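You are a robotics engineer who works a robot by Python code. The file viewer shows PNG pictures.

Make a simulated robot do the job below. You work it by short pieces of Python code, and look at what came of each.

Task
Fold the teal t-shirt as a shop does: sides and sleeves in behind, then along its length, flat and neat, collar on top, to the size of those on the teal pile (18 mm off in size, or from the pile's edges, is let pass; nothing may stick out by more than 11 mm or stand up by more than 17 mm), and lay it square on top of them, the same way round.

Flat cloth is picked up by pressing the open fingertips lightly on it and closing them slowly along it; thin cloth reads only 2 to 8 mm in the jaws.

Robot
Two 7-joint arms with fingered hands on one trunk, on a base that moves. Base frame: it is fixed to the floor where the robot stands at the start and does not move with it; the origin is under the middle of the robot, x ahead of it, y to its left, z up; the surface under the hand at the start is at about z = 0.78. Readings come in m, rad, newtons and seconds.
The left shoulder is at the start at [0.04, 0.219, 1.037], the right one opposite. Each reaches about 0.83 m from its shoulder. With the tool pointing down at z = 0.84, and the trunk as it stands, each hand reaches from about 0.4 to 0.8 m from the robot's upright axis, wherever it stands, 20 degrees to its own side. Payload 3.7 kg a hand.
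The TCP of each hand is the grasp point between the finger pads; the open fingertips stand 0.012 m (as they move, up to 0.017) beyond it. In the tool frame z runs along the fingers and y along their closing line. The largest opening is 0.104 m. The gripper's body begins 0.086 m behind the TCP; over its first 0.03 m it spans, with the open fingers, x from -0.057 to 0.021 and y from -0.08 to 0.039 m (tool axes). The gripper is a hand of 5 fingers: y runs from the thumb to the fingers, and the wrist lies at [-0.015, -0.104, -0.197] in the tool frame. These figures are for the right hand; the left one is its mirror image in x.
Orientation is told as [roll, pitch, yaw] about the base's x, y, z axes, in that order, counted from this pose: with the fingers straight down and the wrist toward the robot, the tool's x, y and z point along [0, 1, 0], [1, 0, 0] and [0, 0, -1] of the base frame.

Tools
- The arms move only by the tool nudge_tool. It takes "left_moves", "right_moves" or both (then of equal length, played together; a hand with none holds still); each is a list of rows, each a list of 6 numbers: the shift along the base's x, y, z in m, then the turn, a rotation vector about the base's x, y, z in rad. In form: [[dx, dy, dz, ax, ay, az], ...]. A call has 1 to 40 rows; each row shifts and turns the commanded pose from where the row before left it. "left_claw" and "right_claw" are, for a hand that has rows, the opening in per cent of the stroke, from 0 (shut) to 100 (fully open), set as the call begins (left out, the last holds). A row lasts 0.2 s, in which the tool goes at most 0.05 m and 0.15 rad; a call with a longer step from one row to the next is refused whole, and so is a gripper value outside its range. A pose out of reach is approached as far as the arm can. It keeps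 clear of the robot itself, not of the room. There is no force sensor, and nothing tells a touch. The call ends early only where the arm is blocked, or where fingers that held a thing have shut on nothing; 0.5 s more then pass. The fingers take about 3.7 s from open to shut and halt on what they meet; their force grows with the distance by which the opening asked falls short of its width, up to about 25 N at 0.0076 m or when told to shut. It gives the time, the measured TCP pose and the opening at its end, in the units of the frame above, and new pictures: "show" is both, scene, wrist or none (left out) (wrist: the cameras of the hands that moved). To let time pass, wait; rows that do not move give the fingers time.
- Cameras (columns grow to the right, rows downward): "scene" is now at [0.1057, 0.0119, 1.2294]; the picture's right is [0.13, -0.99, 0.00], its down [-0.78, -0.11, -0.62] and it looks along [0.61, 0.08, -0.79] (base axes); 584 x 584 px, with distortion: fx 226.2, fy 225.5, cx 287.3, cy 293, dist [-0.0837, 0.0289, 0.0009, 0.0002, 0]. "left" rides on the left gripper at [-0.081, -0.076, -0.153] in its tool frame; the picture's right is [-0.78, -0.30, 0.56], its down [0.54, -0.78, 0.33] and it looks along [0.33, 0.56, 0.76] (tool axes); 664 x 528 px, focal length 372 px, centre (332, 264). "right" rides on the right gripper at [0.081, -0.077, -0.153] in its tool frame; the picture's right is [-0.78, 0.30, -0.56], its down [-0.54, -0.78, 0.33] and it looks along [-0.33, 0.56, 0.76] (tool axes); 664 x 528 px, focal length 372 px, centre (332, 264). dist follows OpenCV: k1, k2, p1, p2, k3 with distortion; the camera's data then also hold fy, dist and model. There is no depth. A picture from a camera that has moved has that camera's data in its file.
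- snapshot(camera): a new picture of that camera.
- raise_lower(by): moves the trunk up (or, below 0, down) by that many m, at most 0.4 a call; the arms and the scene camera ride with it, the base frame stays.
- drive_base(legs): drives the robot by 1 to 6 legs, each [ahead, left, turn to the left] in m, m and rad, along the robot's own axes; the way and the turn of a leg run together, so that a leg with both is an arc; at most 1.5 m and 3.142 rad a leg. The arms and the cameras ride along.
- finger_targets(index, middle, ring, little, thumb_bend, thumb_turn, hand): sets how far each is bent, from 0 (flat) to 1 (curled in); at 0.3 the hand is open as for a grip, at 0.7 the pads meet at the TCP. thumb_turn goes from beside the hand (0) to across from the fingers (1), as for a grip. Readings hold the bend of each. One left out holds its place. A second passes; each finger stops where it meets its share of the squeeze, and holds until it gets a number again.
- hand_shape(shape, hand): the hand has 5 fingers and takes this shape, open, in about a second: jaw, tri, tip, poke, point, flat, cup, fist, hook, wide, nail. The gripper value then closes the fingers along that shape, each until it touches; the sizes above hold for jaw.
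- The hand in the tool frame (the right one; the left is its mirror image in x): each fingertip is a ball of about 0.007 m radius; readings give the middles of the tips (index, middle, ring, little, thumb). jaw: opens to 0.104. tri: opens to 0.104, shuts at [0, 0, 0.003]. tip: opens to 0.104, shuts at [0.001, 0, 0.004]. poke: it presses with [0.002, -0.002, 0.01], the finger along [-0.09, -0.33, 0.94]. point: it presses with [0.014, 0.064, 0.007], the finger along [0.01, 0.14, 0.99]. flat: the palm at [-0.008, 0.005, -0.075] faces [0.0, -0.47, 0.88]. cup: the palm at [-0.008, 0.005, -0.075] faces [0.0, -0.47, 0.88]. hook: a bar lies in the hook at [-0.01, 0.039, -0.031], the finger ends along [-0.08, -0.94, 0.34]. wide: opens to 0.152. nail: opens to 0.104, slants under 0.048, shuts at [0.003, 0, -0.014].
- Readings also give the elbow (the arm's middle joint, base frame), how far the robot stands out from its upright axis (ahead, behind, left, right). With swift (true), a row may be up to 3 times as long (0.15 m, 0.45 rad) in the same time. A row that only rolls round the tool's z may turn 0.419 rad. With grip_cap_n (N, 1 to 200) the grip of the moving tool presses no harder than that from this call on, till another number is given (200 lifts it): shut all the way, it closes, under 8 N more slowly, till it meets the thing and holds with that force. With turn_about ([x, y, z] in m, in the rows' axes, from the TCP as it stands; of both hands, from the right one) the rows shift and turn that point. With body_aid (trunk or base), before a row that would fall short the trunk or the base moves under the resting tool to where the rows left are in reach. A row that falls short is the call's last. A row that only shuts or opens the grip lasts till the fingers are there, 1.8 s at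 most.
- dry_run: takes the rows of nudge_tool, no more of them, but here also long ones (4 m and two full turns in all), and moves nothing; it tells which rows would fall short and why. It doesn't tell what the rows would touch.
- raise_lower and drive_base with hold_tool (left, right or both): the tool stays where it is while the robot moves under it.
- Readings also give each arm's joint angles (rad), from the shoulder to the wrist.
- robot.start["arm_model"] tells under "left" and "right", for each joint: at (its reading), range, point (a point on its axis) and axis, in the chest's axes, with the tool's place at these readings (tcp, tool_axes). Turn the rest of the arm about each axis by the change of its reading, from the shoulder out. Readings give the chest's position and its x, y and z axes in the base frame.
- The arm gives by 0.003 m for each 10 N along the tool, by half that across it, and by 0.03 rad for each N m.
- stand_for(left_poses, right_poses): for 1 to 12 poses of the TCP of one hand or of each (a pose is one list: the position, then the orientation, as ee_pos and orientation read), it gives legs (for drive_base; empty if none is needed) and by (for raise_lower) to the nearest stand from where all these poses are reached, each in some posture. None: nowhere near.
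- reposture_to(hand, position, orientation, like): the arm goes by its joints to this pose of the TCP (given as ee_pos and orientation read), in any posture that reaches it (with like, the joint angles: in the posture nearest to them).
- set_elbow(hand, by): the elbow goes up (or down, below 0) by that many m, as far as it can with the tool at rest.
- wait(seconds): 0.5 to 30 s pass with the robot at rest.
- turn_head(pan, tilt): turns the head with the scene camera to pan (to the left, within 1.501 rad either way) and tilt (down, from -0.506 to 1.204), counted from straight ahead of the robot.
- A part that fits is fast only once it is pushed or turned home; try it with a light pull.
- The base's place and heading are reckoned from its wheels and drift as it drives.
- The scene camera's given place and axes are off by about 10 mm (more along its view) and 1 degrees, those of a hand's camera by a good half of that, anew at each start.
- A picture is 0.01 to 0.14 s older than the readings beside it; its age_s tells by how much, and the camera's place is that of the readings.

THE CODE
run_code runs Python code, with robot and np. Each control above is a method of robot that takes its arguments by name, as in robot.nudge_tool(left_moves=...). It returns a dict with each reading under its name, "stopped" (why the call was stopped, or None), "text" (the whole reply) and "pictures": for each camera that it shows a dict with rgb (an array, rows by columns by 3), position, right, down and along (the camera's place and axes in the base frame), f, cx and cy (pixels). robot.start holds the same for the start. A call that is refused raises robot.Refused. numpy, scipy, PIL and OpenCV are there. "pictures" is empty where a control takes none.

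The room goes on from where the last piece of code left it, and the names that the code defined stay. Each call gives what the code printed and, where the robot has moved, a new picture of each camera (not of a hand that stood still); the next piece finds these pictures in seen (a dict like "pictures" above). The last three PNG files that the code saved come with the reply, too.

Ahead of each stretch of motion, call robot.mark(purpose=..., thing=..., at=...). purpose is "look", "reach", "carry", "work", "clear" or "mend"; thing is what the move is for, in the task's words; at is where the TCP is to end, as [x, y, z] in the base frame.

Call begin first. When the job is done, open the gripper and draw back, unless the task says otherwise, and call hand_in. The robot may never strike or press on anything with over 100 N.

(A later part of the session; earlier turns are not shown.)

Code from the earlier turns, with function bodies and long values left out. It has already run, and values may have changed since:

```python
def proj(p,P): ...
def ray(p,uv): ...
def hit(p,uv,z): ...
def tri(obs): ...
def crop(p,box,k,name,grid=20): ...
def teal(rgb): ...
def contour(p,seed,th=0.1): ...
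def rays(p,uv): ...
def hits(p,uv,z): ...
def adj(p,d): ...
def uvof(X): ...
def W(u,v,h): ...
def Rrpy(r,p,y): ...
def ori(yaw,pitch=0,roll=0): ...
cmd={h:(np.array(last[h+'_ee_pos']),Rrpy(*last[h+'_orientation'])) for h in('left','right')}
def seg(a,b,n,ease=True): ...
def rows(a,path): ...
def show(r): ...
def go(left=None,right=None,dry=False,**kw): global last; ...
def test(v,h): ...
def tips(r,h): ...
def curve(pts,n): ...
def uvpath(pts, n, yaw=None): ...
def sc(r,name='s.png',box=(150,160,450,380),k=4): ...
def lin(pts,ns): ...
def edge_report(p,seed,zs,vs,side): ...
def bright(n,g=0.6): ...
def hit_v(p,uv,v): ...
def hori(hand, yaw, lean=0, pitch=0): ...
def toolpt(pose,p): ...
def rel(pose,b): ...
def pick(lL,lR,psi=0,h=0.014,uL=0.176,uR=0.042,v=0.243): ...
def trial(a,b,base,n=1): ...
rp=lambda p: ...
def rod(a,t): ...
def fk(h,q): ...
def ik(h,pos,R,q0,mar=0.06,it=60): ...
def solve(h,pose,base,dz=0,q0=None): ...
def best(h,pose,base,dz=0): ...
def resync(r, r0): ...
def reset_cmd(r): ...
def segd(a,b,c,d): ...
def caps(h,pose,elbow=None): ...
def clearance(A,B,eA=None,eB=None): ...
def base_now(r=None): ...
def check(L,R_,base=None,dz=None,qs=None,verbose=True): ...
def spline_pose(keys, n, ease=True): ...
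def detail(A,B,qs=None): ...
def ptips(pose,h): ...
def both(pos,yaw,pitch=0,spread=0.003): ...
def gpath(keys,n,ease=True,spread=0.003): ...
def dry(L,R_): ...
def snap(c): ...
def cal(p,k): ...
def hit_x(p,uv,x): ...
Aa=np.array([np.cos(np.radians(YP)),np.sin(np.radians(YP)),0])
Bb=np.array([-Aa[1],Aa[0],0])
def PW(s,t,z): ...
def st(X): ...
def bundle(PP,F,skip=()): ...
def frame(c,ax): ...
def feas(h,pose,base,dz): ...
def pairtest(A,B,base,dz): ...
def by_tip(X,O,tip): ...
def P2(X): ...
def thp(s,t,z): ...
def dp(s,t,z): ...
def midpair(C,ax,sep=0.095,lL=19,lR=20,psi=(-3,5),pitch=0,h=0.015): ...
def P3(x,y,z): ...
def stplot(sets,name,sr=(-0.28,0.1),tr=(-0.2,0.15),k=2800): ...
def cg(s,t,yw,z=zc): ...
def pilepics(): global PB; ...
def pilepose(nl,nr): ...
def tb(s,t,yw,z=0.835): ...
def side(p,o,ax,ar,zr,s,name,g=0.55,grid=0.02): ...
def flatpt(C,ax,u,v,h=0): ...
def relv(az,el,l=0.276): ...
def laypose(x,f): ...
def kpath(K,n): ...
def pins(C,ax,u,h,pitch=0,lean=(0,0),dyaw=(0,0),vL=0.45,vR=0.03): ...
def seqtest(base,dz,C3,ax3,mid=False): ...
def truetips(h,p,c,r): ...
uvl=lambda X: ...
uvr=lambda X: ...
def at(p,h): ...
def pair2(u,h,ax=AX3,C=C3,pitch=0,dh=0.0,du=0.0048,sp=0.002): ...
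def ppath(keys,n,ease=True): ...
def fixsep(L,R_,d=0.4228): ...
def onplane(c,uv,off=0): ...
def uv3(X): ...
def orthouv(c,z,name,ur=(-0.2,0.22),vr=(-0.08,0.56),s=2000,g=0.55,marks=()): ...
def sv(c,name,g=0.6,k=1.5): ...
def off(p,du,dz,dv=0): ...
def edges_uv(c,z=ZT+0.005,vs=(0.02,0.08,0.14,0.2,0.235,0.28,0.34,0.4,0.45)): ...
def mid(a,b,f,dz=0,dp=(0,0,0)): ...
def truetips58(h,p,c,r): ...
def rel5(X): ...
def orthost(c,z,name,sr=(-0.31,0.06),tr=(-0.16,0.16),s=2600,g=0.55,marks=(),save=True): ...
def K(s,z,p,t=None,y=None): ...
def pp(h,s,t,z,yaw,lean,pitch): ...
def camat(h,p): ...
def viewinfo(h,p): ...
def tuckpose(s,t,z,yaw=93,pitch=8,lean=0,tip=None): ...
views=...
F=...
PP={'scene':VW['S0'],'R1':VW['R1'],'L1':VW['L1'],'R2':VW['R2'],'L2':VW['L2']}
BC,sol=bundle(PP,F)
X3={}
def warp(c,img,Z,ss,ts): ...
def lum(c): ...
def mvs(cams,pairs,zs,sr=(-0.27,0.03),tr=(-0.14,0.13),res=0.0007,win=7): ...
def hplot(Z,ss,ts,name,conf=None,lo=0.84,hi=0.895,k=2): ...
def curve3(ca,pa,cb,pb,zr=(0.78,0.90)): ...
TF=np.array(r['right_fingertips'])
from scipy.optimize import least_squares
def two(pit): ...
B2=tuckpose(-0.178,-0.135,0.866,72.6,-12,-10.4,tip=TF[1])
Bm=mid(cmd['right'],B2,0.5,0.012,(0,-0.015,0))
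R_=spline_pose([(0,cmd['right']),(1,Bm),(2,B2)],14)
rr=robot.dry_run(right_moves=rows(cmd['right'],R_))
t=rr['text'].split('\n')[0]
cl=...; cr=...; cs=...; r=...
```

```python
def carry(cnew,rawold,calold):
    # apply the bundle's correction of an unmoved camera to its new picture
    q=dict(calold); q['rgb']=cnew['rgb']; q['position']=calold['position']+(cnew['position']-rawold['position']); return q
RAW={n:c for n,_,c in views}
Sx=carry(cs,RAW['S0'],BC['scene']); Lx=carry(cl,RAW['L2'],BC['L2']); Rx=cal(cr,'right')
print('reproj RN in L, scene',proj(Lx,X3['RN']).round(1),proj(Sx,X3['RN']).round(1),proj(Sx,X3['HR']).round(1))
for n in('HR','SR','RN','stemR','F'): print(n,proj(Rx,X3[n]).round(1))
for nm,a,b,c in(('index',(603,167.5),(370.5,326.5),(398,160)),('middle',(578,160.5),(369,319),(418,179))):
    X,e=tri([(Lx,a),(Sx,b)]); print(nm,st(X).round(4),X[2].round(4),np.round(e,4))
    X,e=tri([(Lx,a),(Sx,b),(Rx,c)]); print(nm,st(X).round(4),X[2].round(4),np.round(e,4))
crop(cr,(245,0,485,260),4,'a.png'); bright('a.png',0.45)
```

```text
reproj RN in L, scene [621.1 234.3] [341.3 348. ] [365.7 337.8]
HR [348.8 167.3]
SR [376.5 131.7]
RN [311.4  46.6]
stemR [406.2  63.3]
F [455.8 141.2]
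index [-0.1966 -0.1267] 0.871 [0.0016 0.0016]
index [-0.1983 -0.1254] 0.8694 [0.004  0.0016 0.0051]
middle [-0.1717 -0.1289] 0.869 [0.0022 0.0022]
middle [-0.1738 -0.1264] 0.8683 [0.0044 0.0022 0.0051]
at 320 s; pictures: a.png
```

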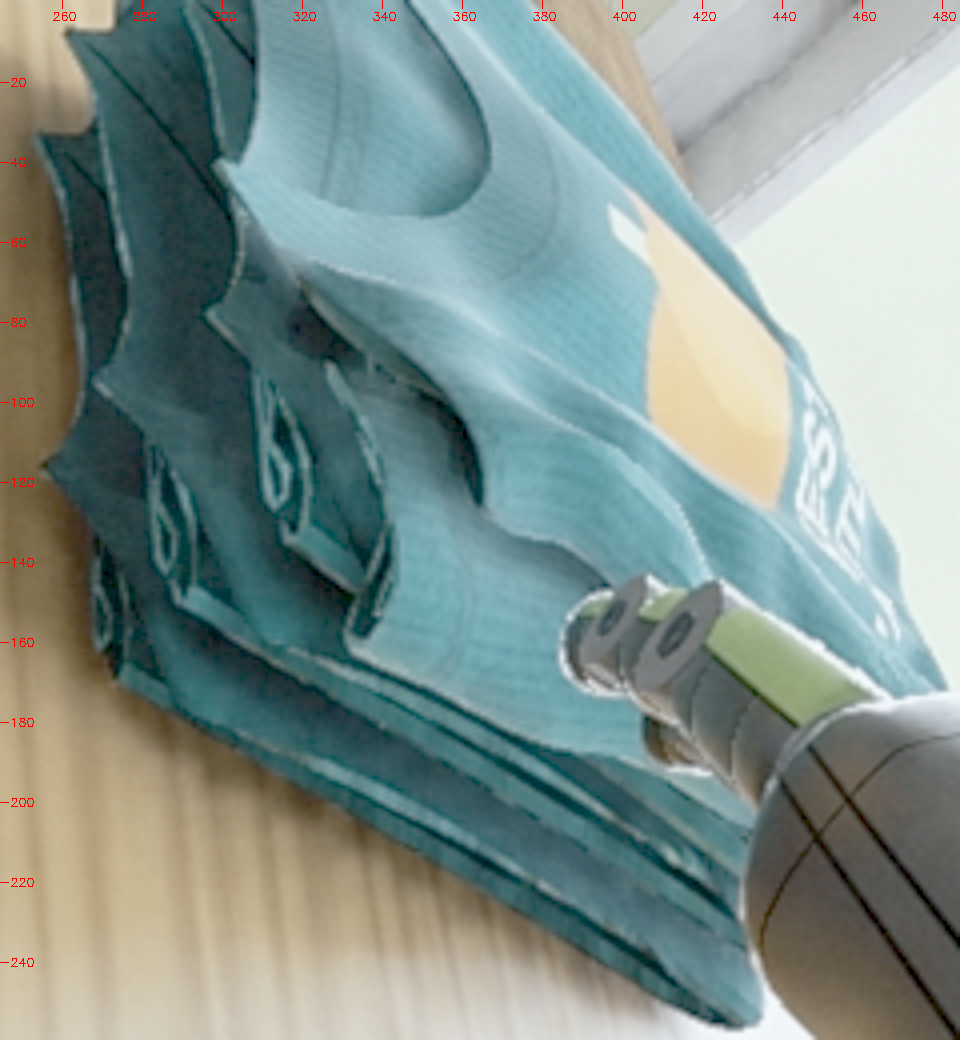

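```python
F2={n:dict(v) for n,v in F.items()}
for n,uv in {'HR':(331.5,161),'SR':(365.5,126),'RN':(298.5,40),'stemR':(397.5,57),'stemL':(397,50.5)}.items(): F2[n]['R3']=uv
F2['ti']={'L2':(603,167.5),'scene':(370.5,326.5),'R3':(398,160)}; F2['tm']={'L2':(578,160.5),'scene':(369,319),'R3':(418,179)}
F2['p2RN']={'R2':(88.25,320),'L2':(600.75,258.25),'R3':(268,96)}; F2['p3RN']={'R2':(103.25,334),'L2':(587.75,272.5),'R3':(255,116)}
F2['p1RN']={'R2':(85.25,294),'R3':(296,78)}; F2['flapC']={'R2':(104,288),'R3':(327,90)}
F2['p3C']={'R2':(152,351.25),'R3':(273.5,170)}; F2['p2C']={'R2':(140.75,337),'R3':(288,150)}
PP2=dict(PP); PP2['R3']=Rx
BC2,sol=bundle(PP2,F2); print(sol.cost,(sol.x[:36].reshape(6,6)*1000).round(1))
X3={}
for n in F2:
    X,e=tri([(BC2[k],uv) for k,uv in F2[n].items()]); X3[n]=X
    if n in('HR','SR','RN','SL','nL','ti','tm','p1RN','p2RN','p3RN','flapC','p3C','p2C'): print(n,st(X).round(4),X[2].round(4),(np.array(e)*1000).round(1))
T=tips(r,'right'); DT=(X3['ti']+X3['tm'])/2-(T[0]+T[1])/2; print('true - reckoned',(DT@Aa).round(4),(DT@Bb).round(4),DT[2].round(4))
```

```text
26.036270998161466 [[-2.1  0.9 -0.1  0.7  2.7  1.9]
 [-2.4  1.7  0.9 -0.6  2.3  7.3]
 [ 1.4 -1.7 -0.8  3.4 -2.1 -5.6]
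 [-2.4  1.5 -1.6 -1.4 -1.4 -4.2]
 [-0.1  0.3 -2.   4.8  0.6 -2.9]
 [ 5.7 -2.7  3.5 -2.7  0.8  1.2]]
RN [-0.2491 -0.0447] 0.8482 [0.9 0.1 0.4 0.7 1.  0.2]
HR [-0.2168 -0.1179] 0.837 [0.5 1.  0.5 2.2 1.6]
SR [-0.2096 -0.1   ] 0.8592 [1.4 0.9 0.6]
SL [-0.2202  0.1044] 0.8559 [1.4 0.9 1.1 2.5]
nL [-0.0884  0.0187] 0.8818 [0.8 0.5 0.4]
ti [-0.196  -0.1264] 0.869 [0.5 0.5 0.4]
tm [-0.1717 -0.1276] 0.8679 [0.6 0.4 0.3]
p2RN [-0.2444 -0.0566] 0.8116 [0.7 0.3 0.7]
p3RN [-0.2409 -0.0565] 0.7916 [0.2 0.2 0.3]
p1RN [-0.2376 -0.0531] 0.8323 [0.4 0.4]
flapC [-0.2296 -0.0756] 0.8497 [0.1 0.1]
p3C [-0.2233 -0.0947] 0.7885 [0.1 0.1]
p2C [-0.2258 -0.092 ] 0.8071 [0.4 0.4]
true - reckoned 0.009 0.0084 0.0027
at 320 s; pictures: none, as the robot has not moved
```

```python
TF=np.array(r['right_fingertips']); tipM=(TF[0]+TF[1])/2; O_t=cmd['right'][1]
ERR=np.array(r['right_ee_pos'])-cmd['right'][0]
def tk(s,t,z,O=None): return by_tip(PW(s,t,0)*[1,1,0]+[0,0,z]-DT-ERR,O_t if O is None else O,tipM)
keys=[cmd['right'],tk(-0.190,-0.114,0.857),tk(-0.190,-0.107,0.8528),tk(-0.190,-0.099,0.852)]
Tt=np.r_[0,np.cumsum([np.linalg.norm(a[0]-b[0]) for a,b in zip(keys[:-1],keys[1:])])]
R_=spline_pose(list(zip(Tt,keys)),9)
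t=robot.dry_run(right_moves=rows(cmd['right'],R_))['text'].split('\n')[0]; print(t[:200])
def rep():
    global cs,cl,cr
    T=tips(r,'right')[:2]+DT; print('true tips',st(T).round(4).tolist(),T[:,2].round(4),r['right_fingertips'][:2])
    cs=snap('scene'); cr=snap('right')
    crop(cr,(255,40,495,290),4,'a.png'); bright('a.png',0.45)
    crop(cs,(310,270,400,365),11,'b.png'); bright('b.png',0.5)
if 'every row' in t:
    robot.mark(purpose='mend',thing='teal t-shirt (lower right edge)',at=[float(x) for x in tk(-0.19,-0.074,0.852)[0]])
    r=go(None,R_); rep()
```

```text
every row is in reach
t 321.8 stopped None
left [ 0.4408 -0.0998  0.8858] err mm [-1.3  1.   0.8] rot [-0.001 -0.003  0.   ] gap 0.0328 bend [0.57, 0.57, 0.95, 0.96, 0.58, 1.0]
right [ 0.442  -0.5489  0.8078] err mm [-1.2 -0.2  0.6] rot [0.002 0.001 0.   ] gap 0.1028 bend [0.0, 0.02, 0.9, 0.91, 0.62, 1.0]
true tips [[-0.2031, -0.0988], [-0.1767, -0.1004]] [0.853  0.8508] [[0.0127, 0.0962, -0.0255], [-0.0112, 0.1043, -0.0171]]
at 322 s; pictures: scene, right, a.png, b.png
```

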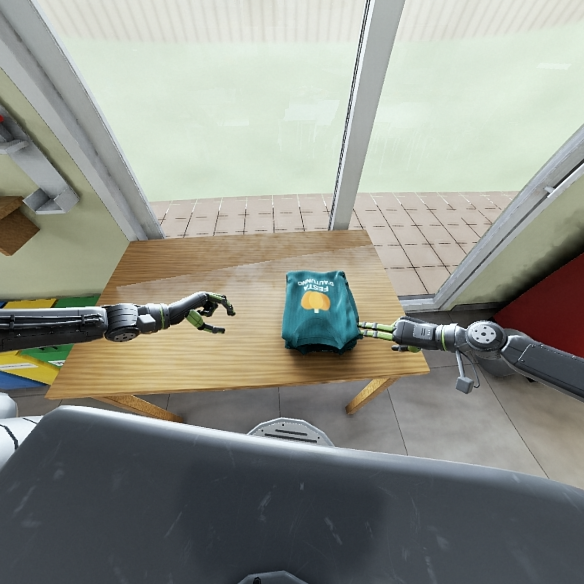

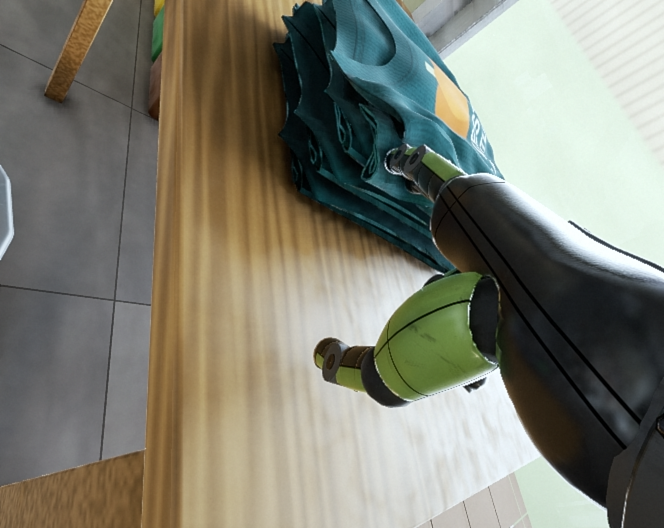

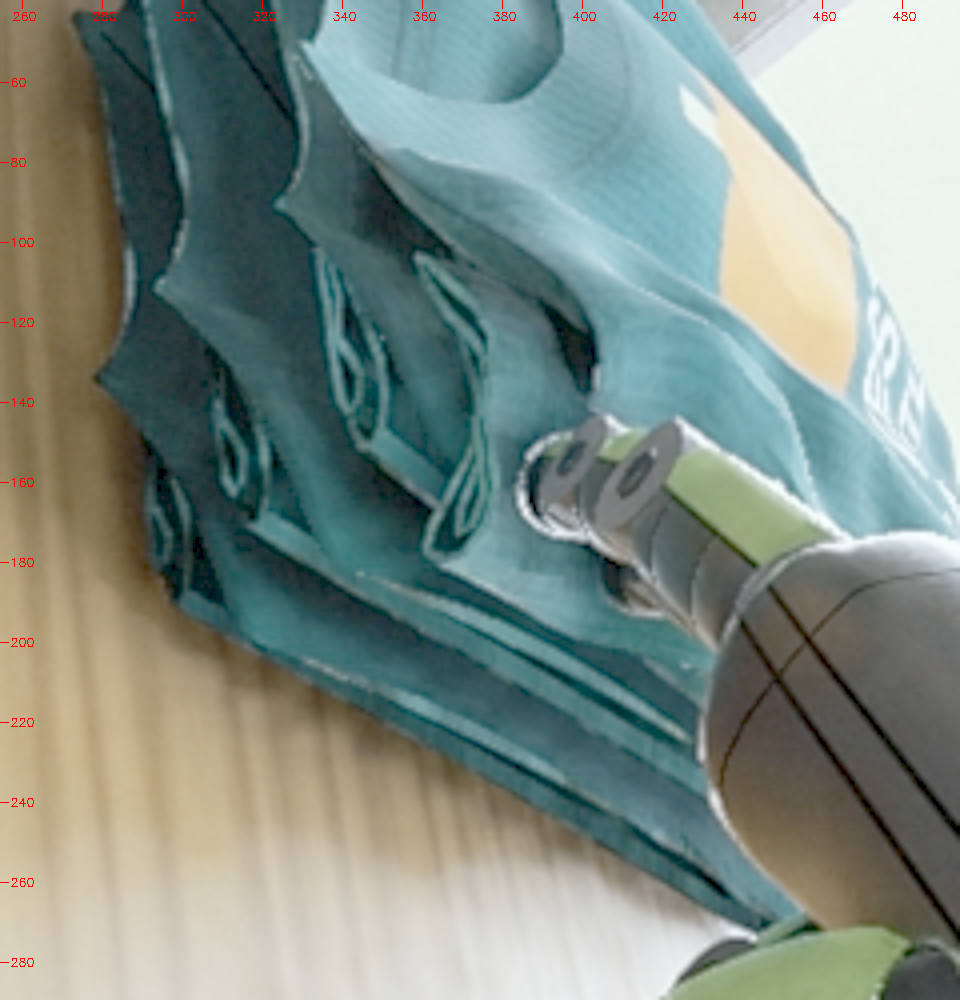

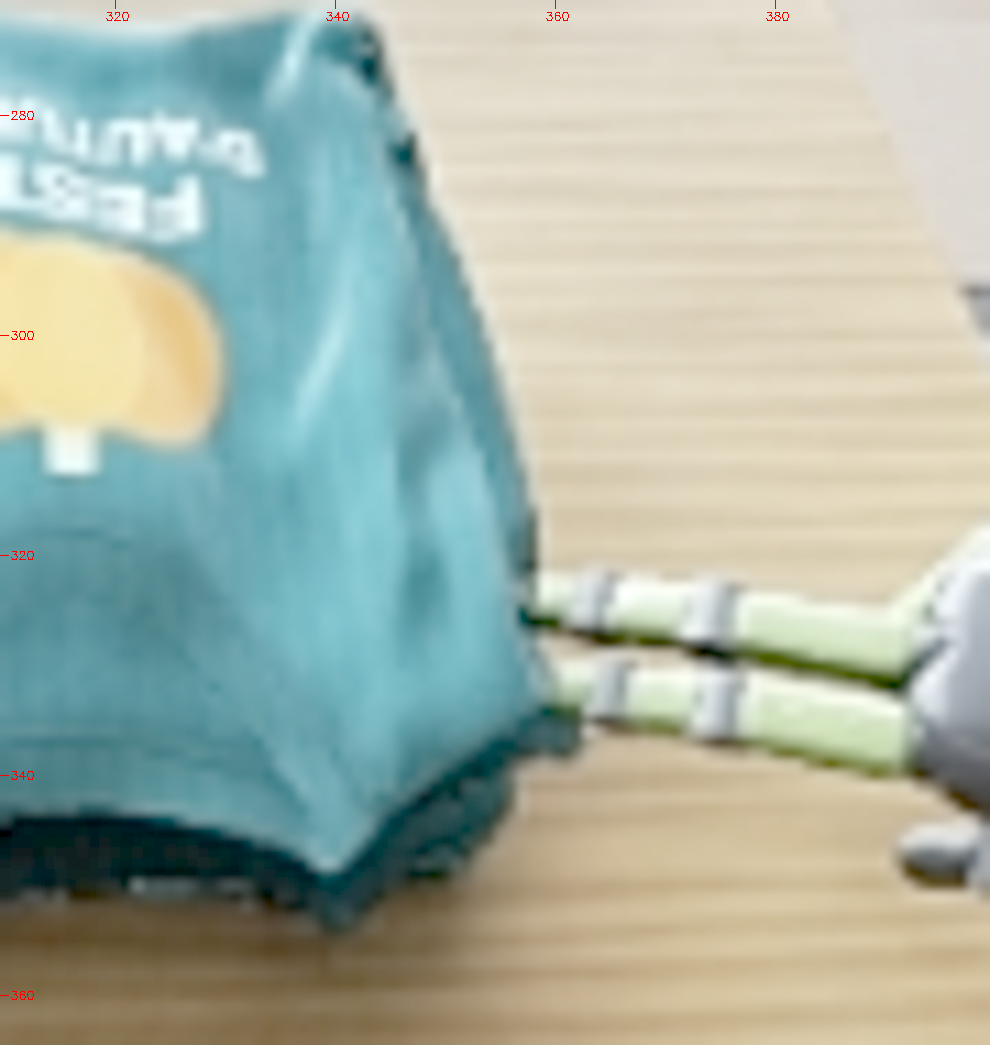

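```python
R_=seg(cmd['right'],tk(-0.190,-0.085,0.8522),6)
r=go(None,R_); rep()
```

```text
t 323.3 stopped None
left [ 0.4408 -0.0998  0.8858] err mm [-1.3  1.   0.8] rot [-0.001 -0.003  0.   ] gap 0.0328 bend [0.57, 0.57, 0.95, 0.96, 0.58, 1.0]
right [ 0.4404 -0.5343  0.8086] err mm [-1.5  0.4  1.2] rot [0.004 0.    0.   ] gap 0.1028 bend [0.0, 0.02, 0.9, 0.91, 0.62, 1.0]
true tips [[-0.2034, -0.0842], [-0.177, -0.0858]] [0.8539 0.8518] [[0.0127, 0.0962, -0.0255], [-0.0112, 0.1043, -0.0171]]
at 323 s; pictures: scene, right, a.png, b.png
```

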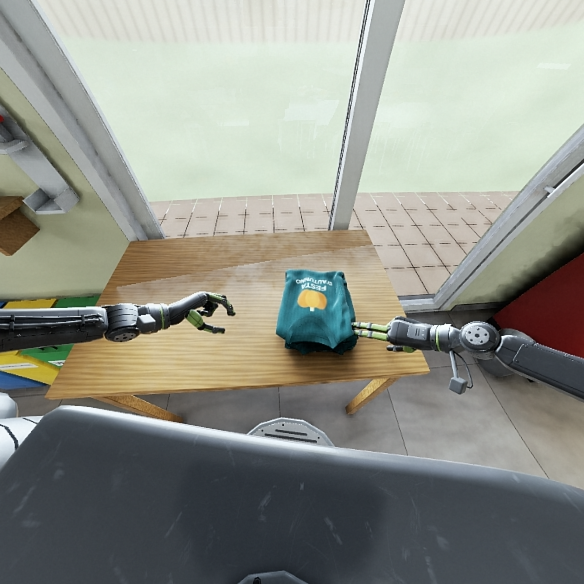

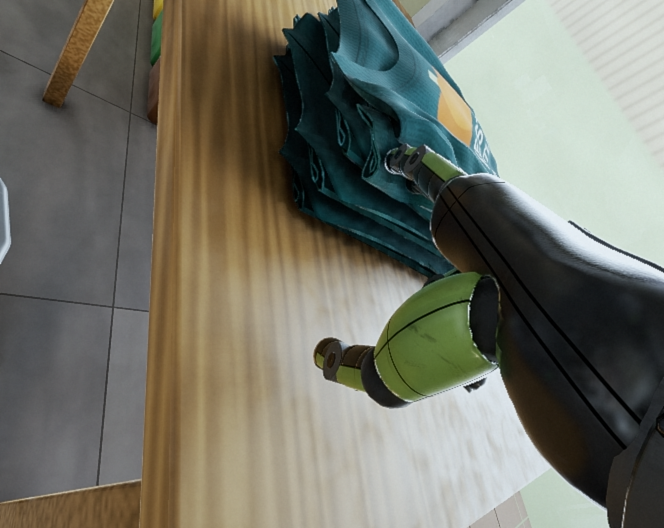

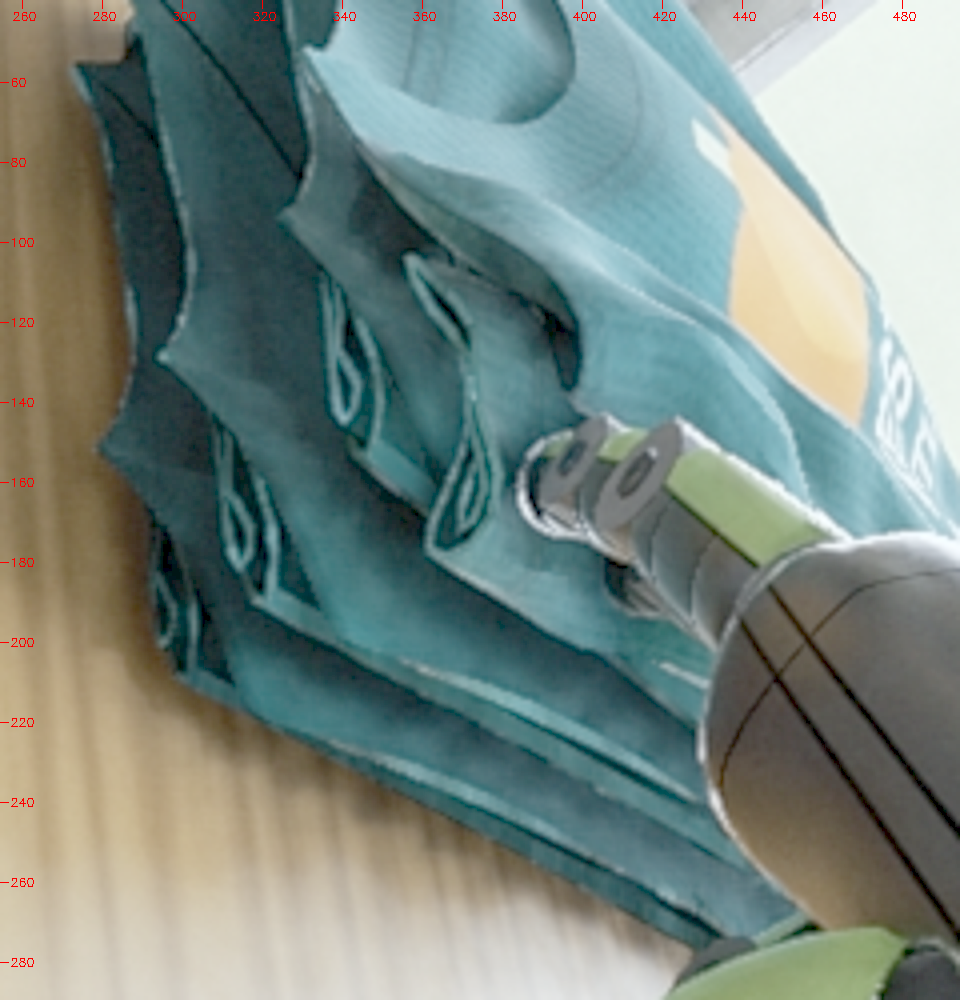

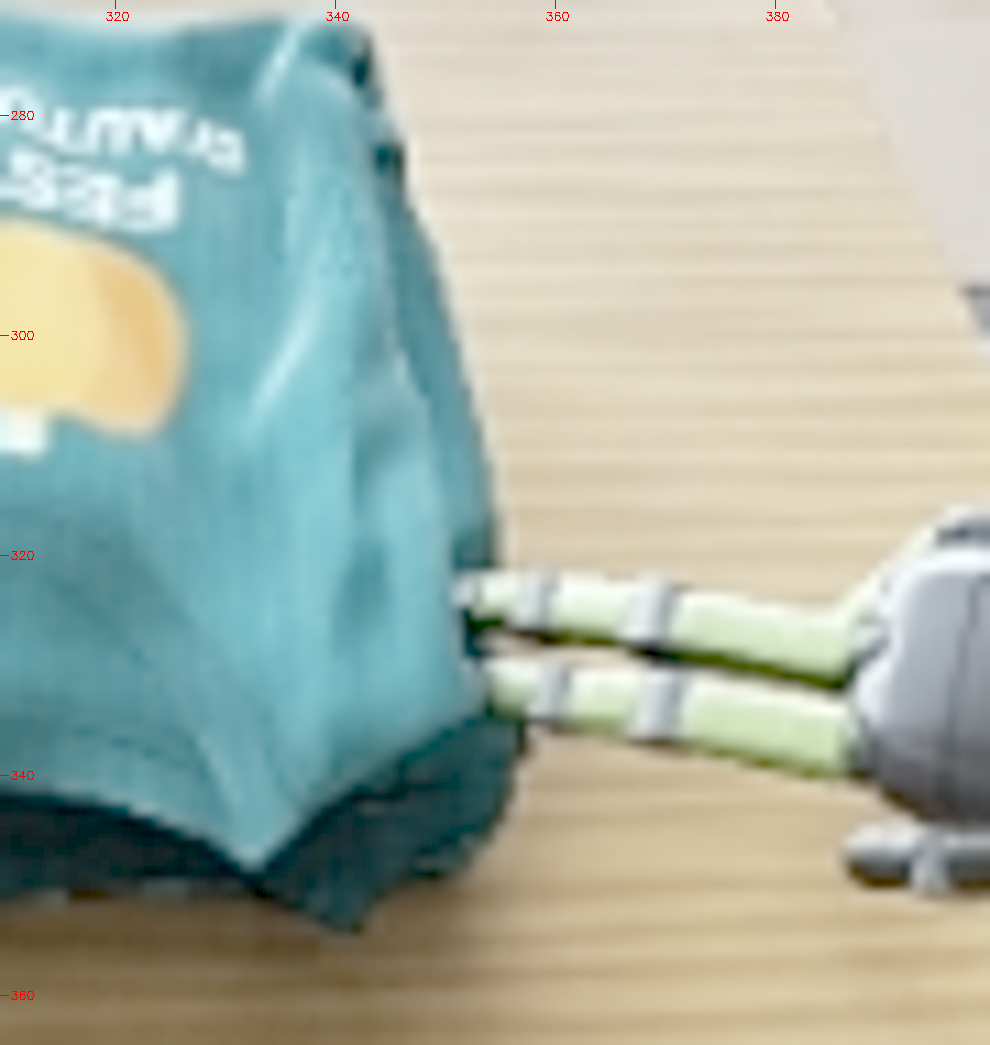

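```python
cl=snap('left')
crop(cl,(305,105,655,360),4,'a.png'); bright('a.png',0.55)
crop(cs,(268,262,368,362),11,'c.png'); bright('c.png',0.5)
```

```text
at 323 s; pictures: a.png, c.png
```

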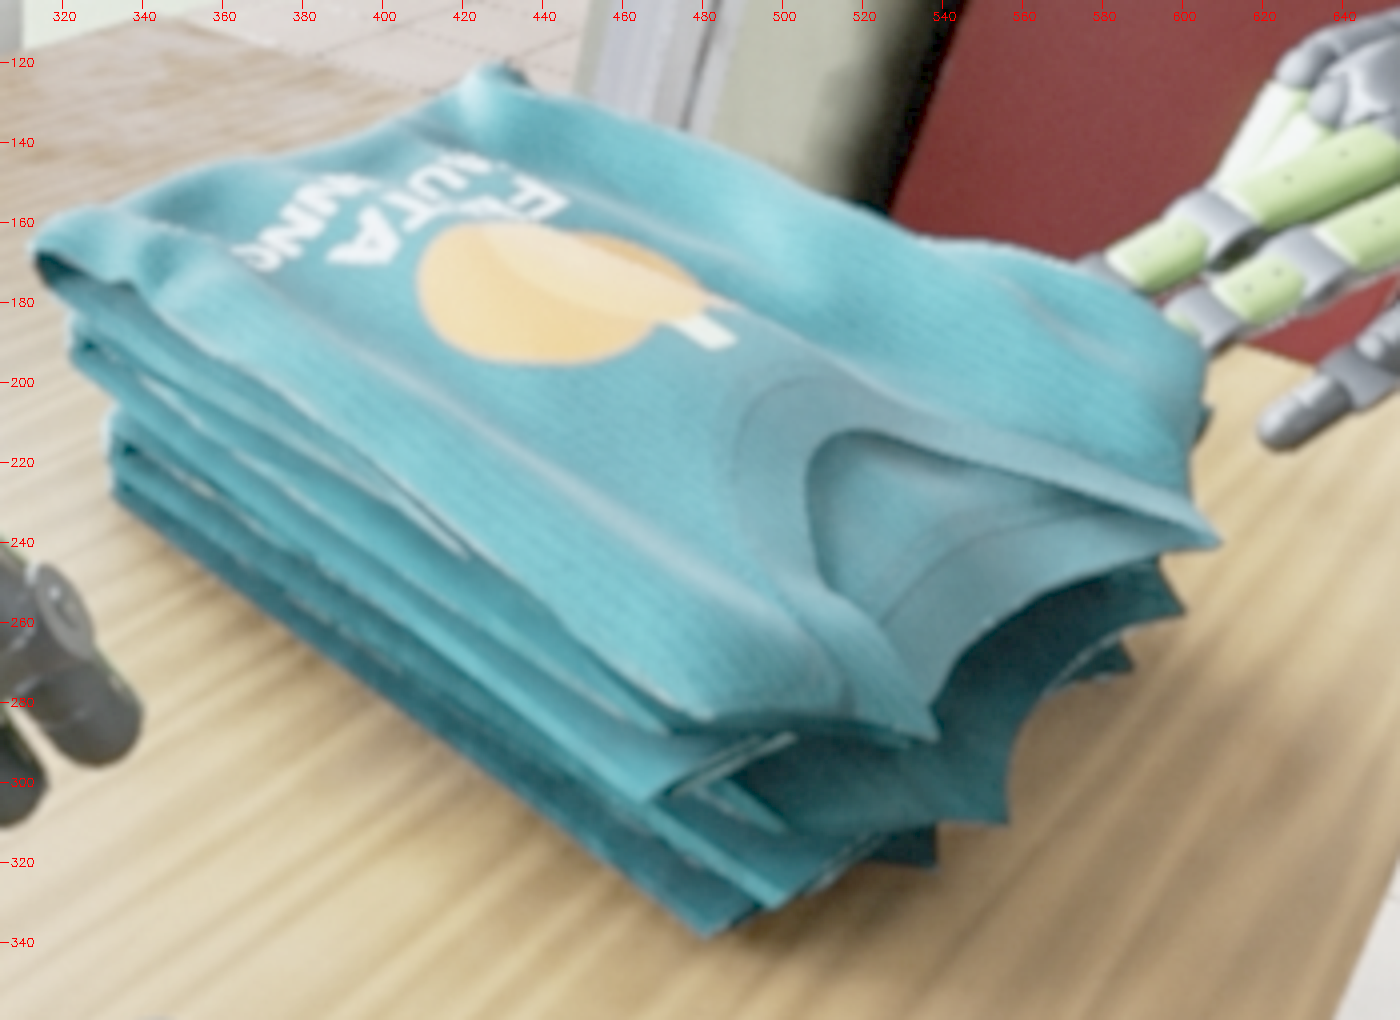

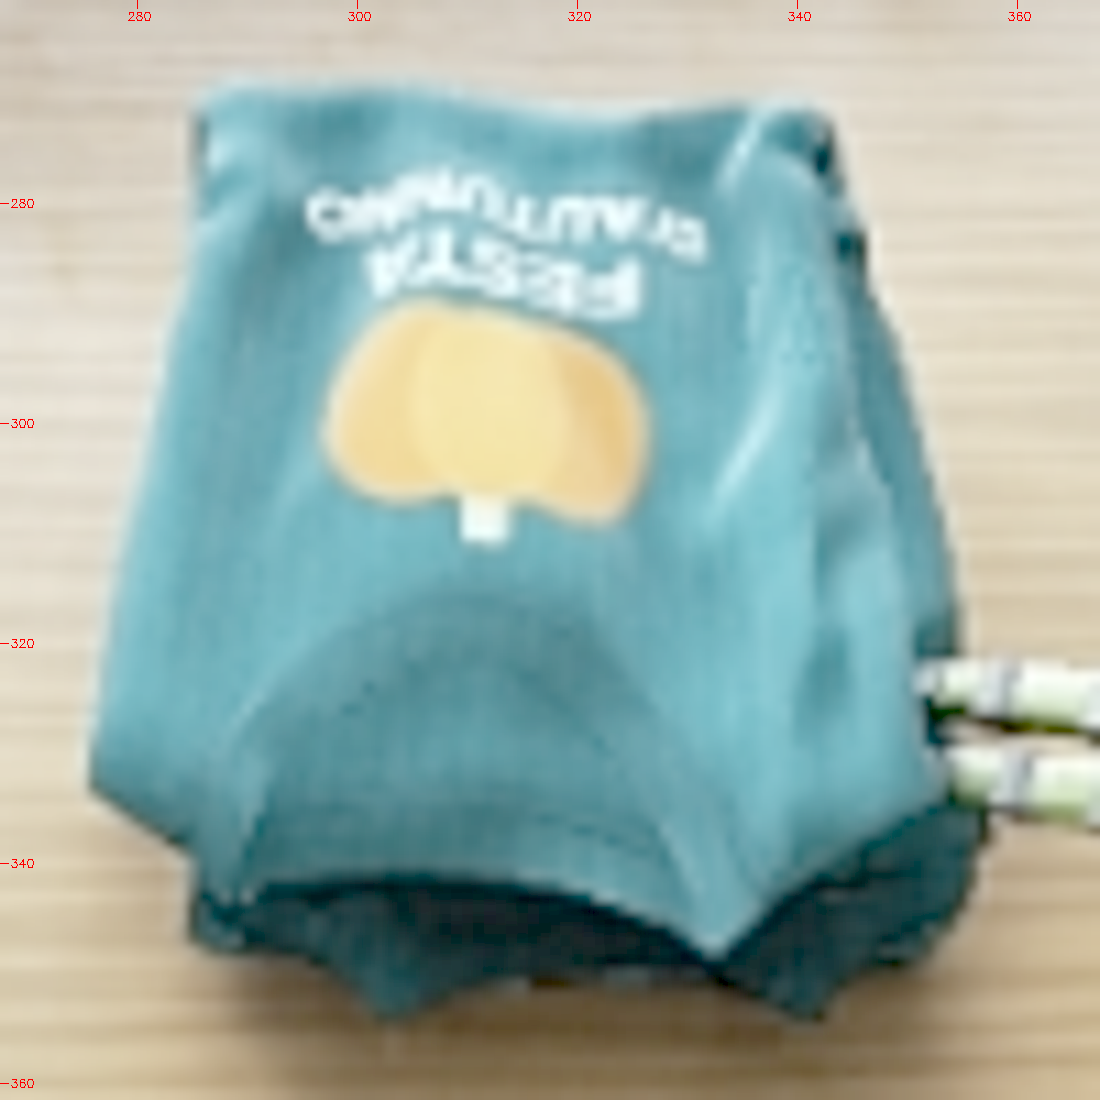

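```python
Lx=carry(cl,RAW['L2'],BC2['L2']); Sx=carry(cs,RAW['S0'],BC2['scene'])
def rigid(P,Q):
    P=np.array(P);Q=np.array(Q); a=P-P.mean(0); b=Q-Q.mean(0); th=np.arctan2((a[:,0]*b[:,1]-a[:,1]*b[:,0]).sum(),(a*b).sum()); R=np.array([[np.cos(th),-np.sin(th)],[np.sin(th),np.cos(th)]])
    return th,(lambda p:(np.array(p)-P.mean(0))@R.T+Q.mean(0))
P_=[];Q_=[]
for n,uv in {'RN':(610,240),'LN':(538.5,289.5),'stemL':(485,192),'A':(401.5,170),'SL':(482,284)}.items():
    a=st(hit(BC2['L2'],F2[n]['L2'],X3[n][2])); b=st(hit(Lx,uv,X3[n][2])); P_.append(a);Q_.append(b); print(n,a.round(4),(b-a).round(4))
for n,u0,u1,z in(('p1Lsh',(490.75,304.5),(466,304.5),0.826),('p1far',(328,187),(322,185),0.838)):
    a=st(hit(BC2['L2'],u0,z)); b=st(hit(Lx,u1,z)); print(n,a.round(4),(b-a).round(4)); P_.append(a);Q_.append(b)
th,mv=rigid(P_,Q_); print(np.degrees(th),[(mv(p)-p).round(4) for p in np.array([(-0.12,0),(-0.19,-0.1),(-0.19,0.1),(0,0.1),(0,-0.1)])])
```

```text
RN [-0.2485 -0.0459] [0.0027 0.0187]
LN [-0.2456  0.0688] [0.0101 0.0209]
stemL [-0.156   0.0168] [0.0065 0.0121]
A [-0.0755  0.0385] [0.0077 0.0083]
SL [-0.2209  0.1061] [0.013  0.0156]
p1Lsh [-0.2128  0.1021] [0.0125 0.0142]
p1far [-0.0048  0.0896] [0.0081 0.0012]
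-3.8674047536393124 [array([0.0049, 0.01  ]), array([-0.0017,  0.015 ]), array([0.0118, 0.0145]), array([0.0114, 0.0017]), array([-0.0021,  0.0021])]
at 323 s; pictures: none, as the robot has not moved
```

```python
tipL=np.array([0.0101,0.1059,-0.0175])
def lp(s,t,z,yaw=-80,pitch=-10,lean=0,tip=None,corr=np.zeros(3)): return by_tip(PW(s,t,0)*[1,1,0]+[0,0,z]-corr,hori('left',yaw,lean,pitch),tipL if tip is None else tip)
A3=lp(-0.182,0.143,0.834)
Am=mid(cmd['left'],A3,0.5,0.012,(0,0.02,0)); L=spline_pose([(0,cmd['left']),(1,Am),(2,A3)],14)
t=robot.dry_run(left_moves=rows(cmd['left'],L))['text'].split('\n')[0]; print(t[:250])
TFL=np.array([[-0.0122, 0.091, -0.0195], [0.0101, 0.1059, -0.0175], [0.0328, 0.091, -0.0179], [0.0552, 0.067, -0.0281], [-0.0441, 0.0554, -0.0476],[0.058,-0.05,-0.075],[-0.024,-0.05,-0.06],[0.058,0.02,-0.05]])
print(np.round([min(st(np.array([toolpt(p,x) for x in TFL]))[:,1]) for p in L],3)); print(np.round([min(np.array([toolpt(p,x) for x in TFL])[:,2]) for p in L],3)); viewinfo('left',A3)
if 'every row' in t:
    robot.mark(purpose='mend',thing='teal pile (top shirt)',at=[float(x) for x in A3[0]])
    r=robot.hand_shape(shape='flat',hand='left'); last=r
    r=go(L,None); print(r['left_fingertips']); T=tips(r,'left'); print(st(T).round(4).tolist(),T[:,2].round(4))
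    cs=snap('scene'); cl=snap('left'); cr=snap('right')
    crop(cl,(150,20,430,300),4,'a.png'); bright('a.png',0.55)
    crop(cs,(230,262,370,362),9,'b.png'); bright('b.png',0.5)
```

```text
every row is in reach
[0.22  0.219 0.216 0.213 0.209 0.203 0.196 0.188 0.18  0.171 0.163 0.155
 0.148 0.143]
[0.887 0.887 0.888 0.887 0.886 0.884 0.881 0.877 0.871 0.864 0.855 0.846
 0.838 0.832]
left [-0.29   0.338] 0.936 [[79.0, 257.0], [131.0, 134.0], [303.0, 52.0], [285.0, -31.0]]
t 327.7 stopped None
left [ 0.4307 -0.1075  0.7993] err mm [-1.6  1.2  0.9] rot [0.002 0.    0.   ] gap 0.0 bend [0.0, 0.0, 0.0, 0.0, 0.7, 0.0]
right [ 0.441  -0.5344  0.8079] err mm [-0.9  0.3  0.5] rot [ 0.006 -0.     0.   ] gap 0.1032 bend [0.0, 0.02, 0.9, 0.91, 0.62, 1.0]
[[-0.0119, 0.0973, -0.0247], [0.0099, 0.1062, -0.0194], [0.0332, 0.0972, -0.0242], [0.0548, 0.0756, -0.0368], [-0.0408, 0.055, -0.0468]]
[[-0.2061, 0.1521], [-0.1836, 0.1443], [-0.1612, 0.1559], [-0.1417, 0.1811], [-0.2388, 0.195]] [0.8404 0.8367 0.8399 0.8486 0.8549]
at 328 s; pictures: scene, left, a.png, b.png
```

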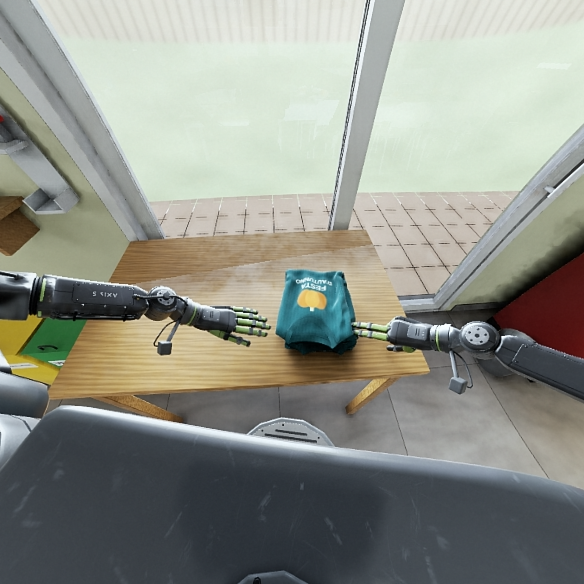

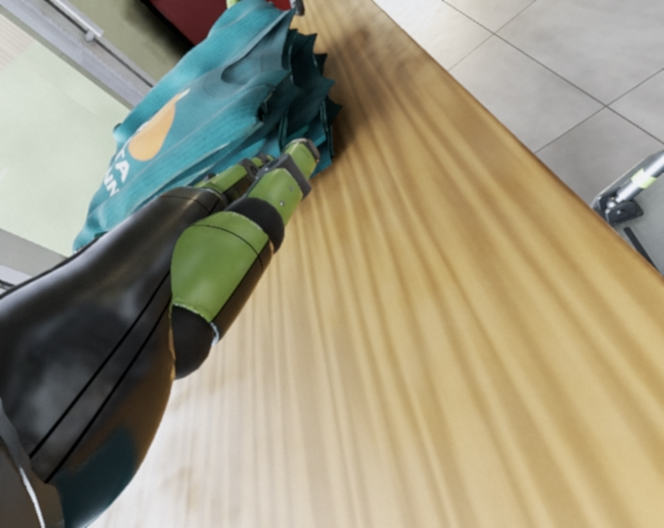

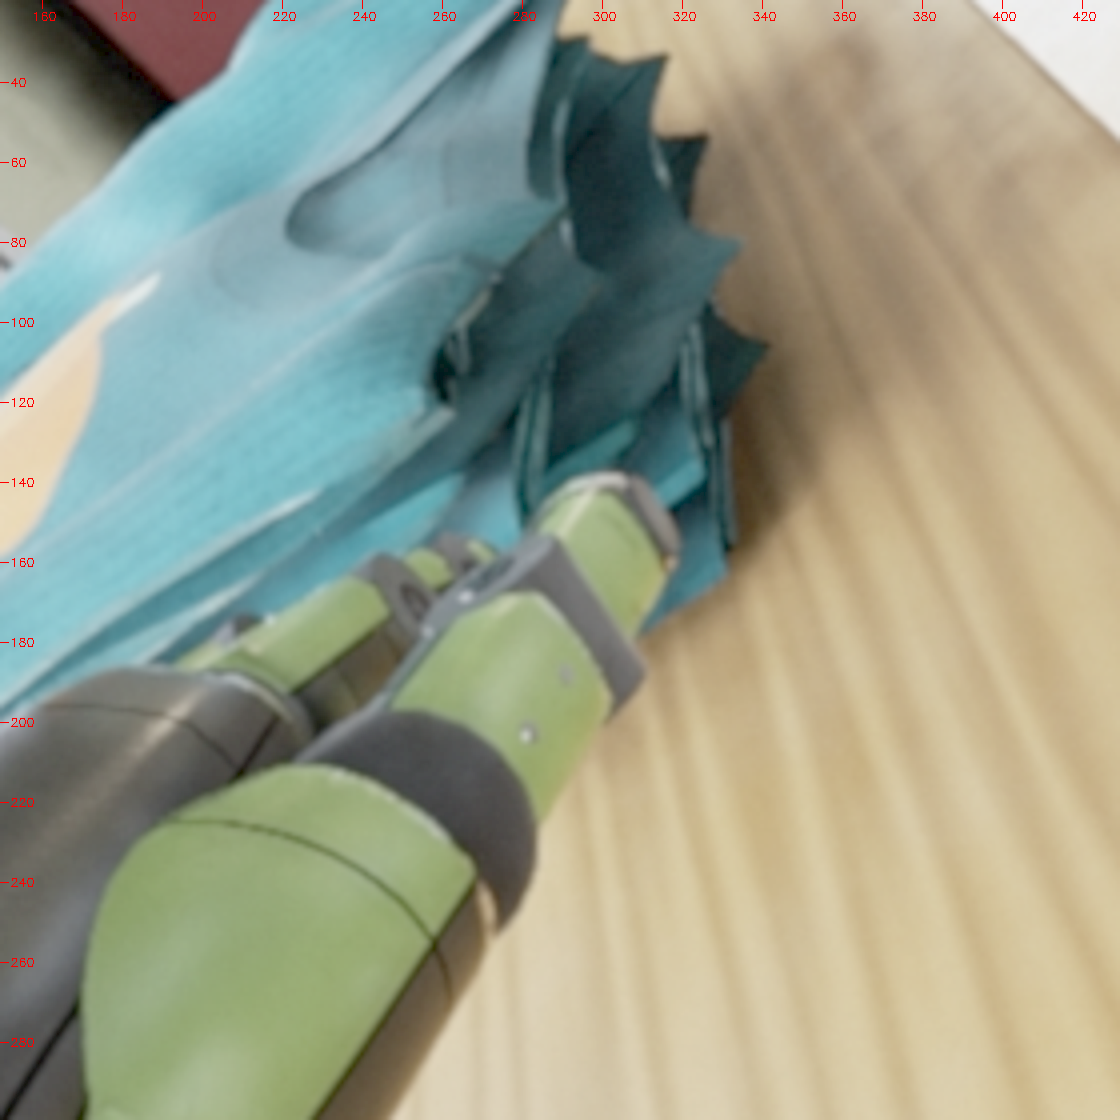

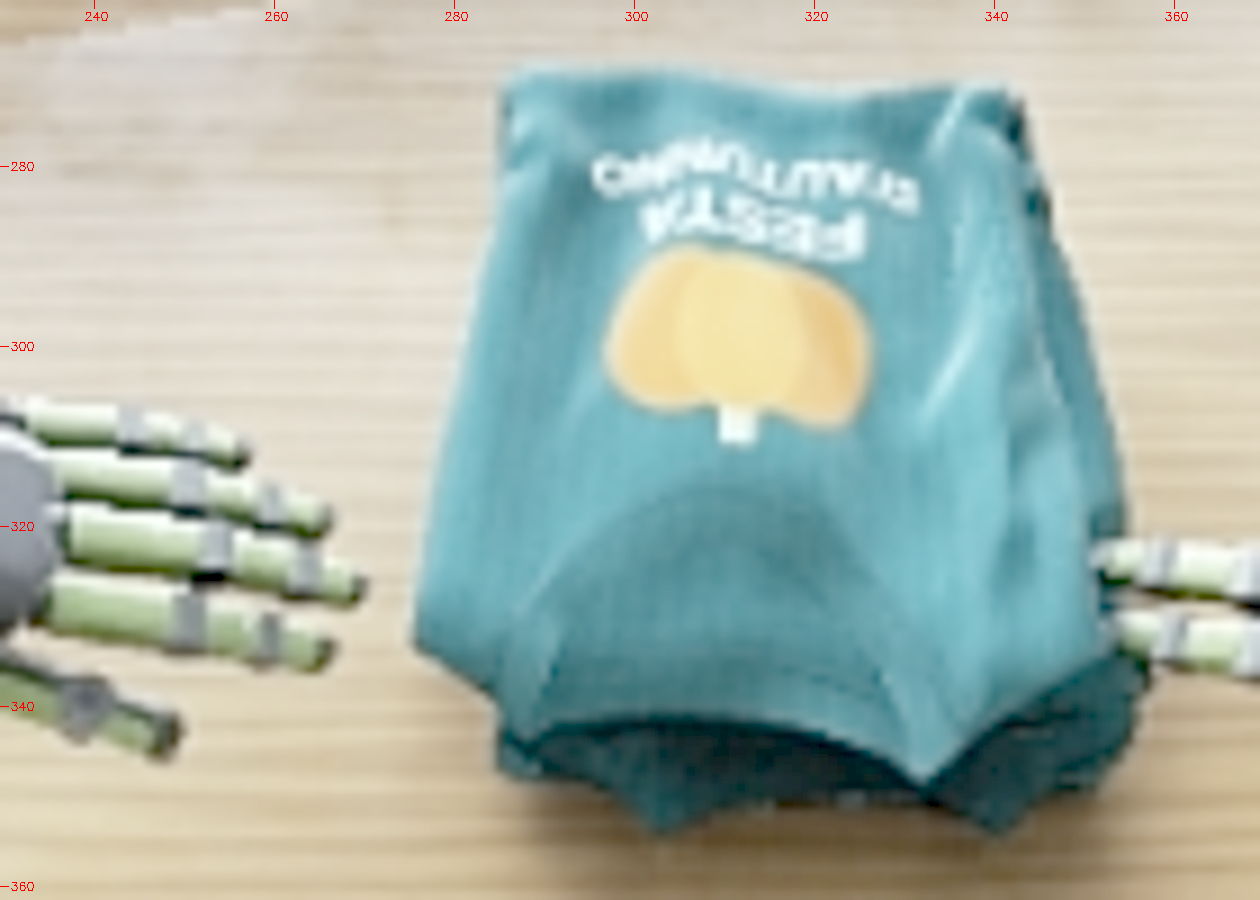

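```python
F3={n:dict(v) for n,v in F2.items()}
F3['p2LN']={'R2':(32.75,254.5),'L2':(557.5,310.5),'R1':(118.25,294),'L1':(438.25,339.5),'L3':(334,80)}
F3['p3LN']={'R2':(54,267.5),'L2':(539,321.75),'L3':(341.5,105)}
F3['p2RN']['L3']=(316,33.5); F3['p3RN']['L3']=(326,53)
F3['LNn']={'L2':(538.5,289.5),'L3':(289,70),'scene':(288.5,343)}
F3['stemn']={'L2':(485,192),'L3':(189,91),'scene':(309.3,310.7)}
F3['lth']={'L3':(304,150),'scene':(247.5,343.3)}
PP3=dict(PP2); PP3['L3']=cal(cl,'left')
BC3,sol=bundle(PP3,F3); print(sol.cost,(sol.x[36:42]*1000).round(1))
for n in('p2LN','p3LN','p2RN','p3RN','LNn','stemn','lth'):
    X,e=tri([(BC3[k],uv) for k,uv in F3[n].items()]); X3[n]=X; print(n,st(X).round(4),X[2].round(4),(np.array(e)*1000).round(1))
T=tips(r,'left'); d=X3['lth']-T[4]; print('thumb true-reck',(d@Aa).round(4),(d@Bb).round(4),d[2].round(4))
Sx=carry(cs,RAW['S0'],BC3['scene'])
for z in(0.834,0.837,0.84): print(z,st(hit(Sx,(268.3,326.7),z)).round(4))
print(proj(BC3['L3'],T).round(0))
```

```text
36.673958375190836 [ 2.5  3.2 -0.8  4.3 -2.2 -4.9]
p2LN [-0.2471  0.0476] 0.8123 [0.6 0.9 1.  0.5 0.3]
p3LN [-0.2395  0.0461] 0.7915 [0.8 0.5 0.4]
p2RN [-0.2453 -0.0569] 0.8134 [0.9 0.3 0.8 0.6]
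p3RN [-0.2419 -0.057 ] 0.7935 [0.5 0.3 0.2 0.4]
LNn [-0.2347  0.0878] 0.8528 [1.5 0.4 1.2]
stemn [-0.1509  0.0308] 0.8746 [0.8 0.8 0.9]
lth [-0.2379  0.1901] 0.8573 [1.3 1.3]
thumb true-reck 0.0009 -0.0049 0.0024
0.834 [-0.1795  0.1424]
0.837 [-0.1811  0.1422]
0.84 [-0.1828  0.1419]
[[274. 166.]
 [252. 183.]
 [222. 211.]
 [186. 249.]
 [307. 159.]]
at 328 s; pictures: none, as the robot has not moved
```

```python
tipL=np.array(r['left_fingertips'][1]); DL=-0.003*Bb+np.array([0,0,0.002]); EL=np.array(r['left_ee_pos'])-cmd['left'][0]
def lk(s,t,z): return lp(s,t,z,corr=DL+EL)
keys=[cmd['left'],lk(-0.176,0.130,0.8315),lk(-0.176,0.121,0.831),lk(-0.183,0.112,0.831)]
Tt=np.r_[0,np.cumsum([np.linalg.norm(a[0]-b[0]) for a,b in zip(keys[:-1],keys[1:])])]
L=spline_pose(list(zip(Tt,keys)),10)
t=robot.dry_run(left_moves=rows(cmd['left'],L))['text'].split('\n')[0]; print(t[:200])
def rep2():
    global cs,cl,cr
    T=tips(r,'right')[:2]+DT; print('right tips',st(T).round(4).tolist(),T[:,2].round(4)); T=tips(r,'left')[1]+DL; print('left tip',st(T).round(4),T[2].round(4))
    cs=snap('scene'); cr=snap('right'); cl=snap('left')
    crop(cr,(255,40,495,290),4,'a.png'); bright('a.png',0.45)
    crop(cs,(262,262,372,362),11,'b.png'); bright('b.png',0.5)
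if 'every row' in t:
    robot.mark(purpose='mend',thing='teal pile (top shirt)',at=[float(x) for x in lk(-0.188,0.105,0.831)[0]])
    r=go(L,None); rep2()
```

```text
every row is in reach
t 330.2 stopped None
left [ 0.435  -0.1352  0.7905] err mm [-0.6  2.7 -0. ] rot [0.001 0.002 0.007] gap 0.0 bend [0.0, 0.02, 0.0, 0.0, 0.7, 0.0]
right [ 0.4415 -0.5354  0.8088] err mm [-0.4 -0.7  1.4] rot [ 0.009 -0.001 -0.007] gap 0.1028 bend [0.0, 0.03, 0.9, 0.91, 0.62, 1.0]
right tips [[-0.2009, -0.0863], [-0.1743, -0.0905]] [0.8537 0.8492]
left tip [-0.1802  0.1164] 0.8243
at 331 s; pictures: scene, left, a.png, b.png
```

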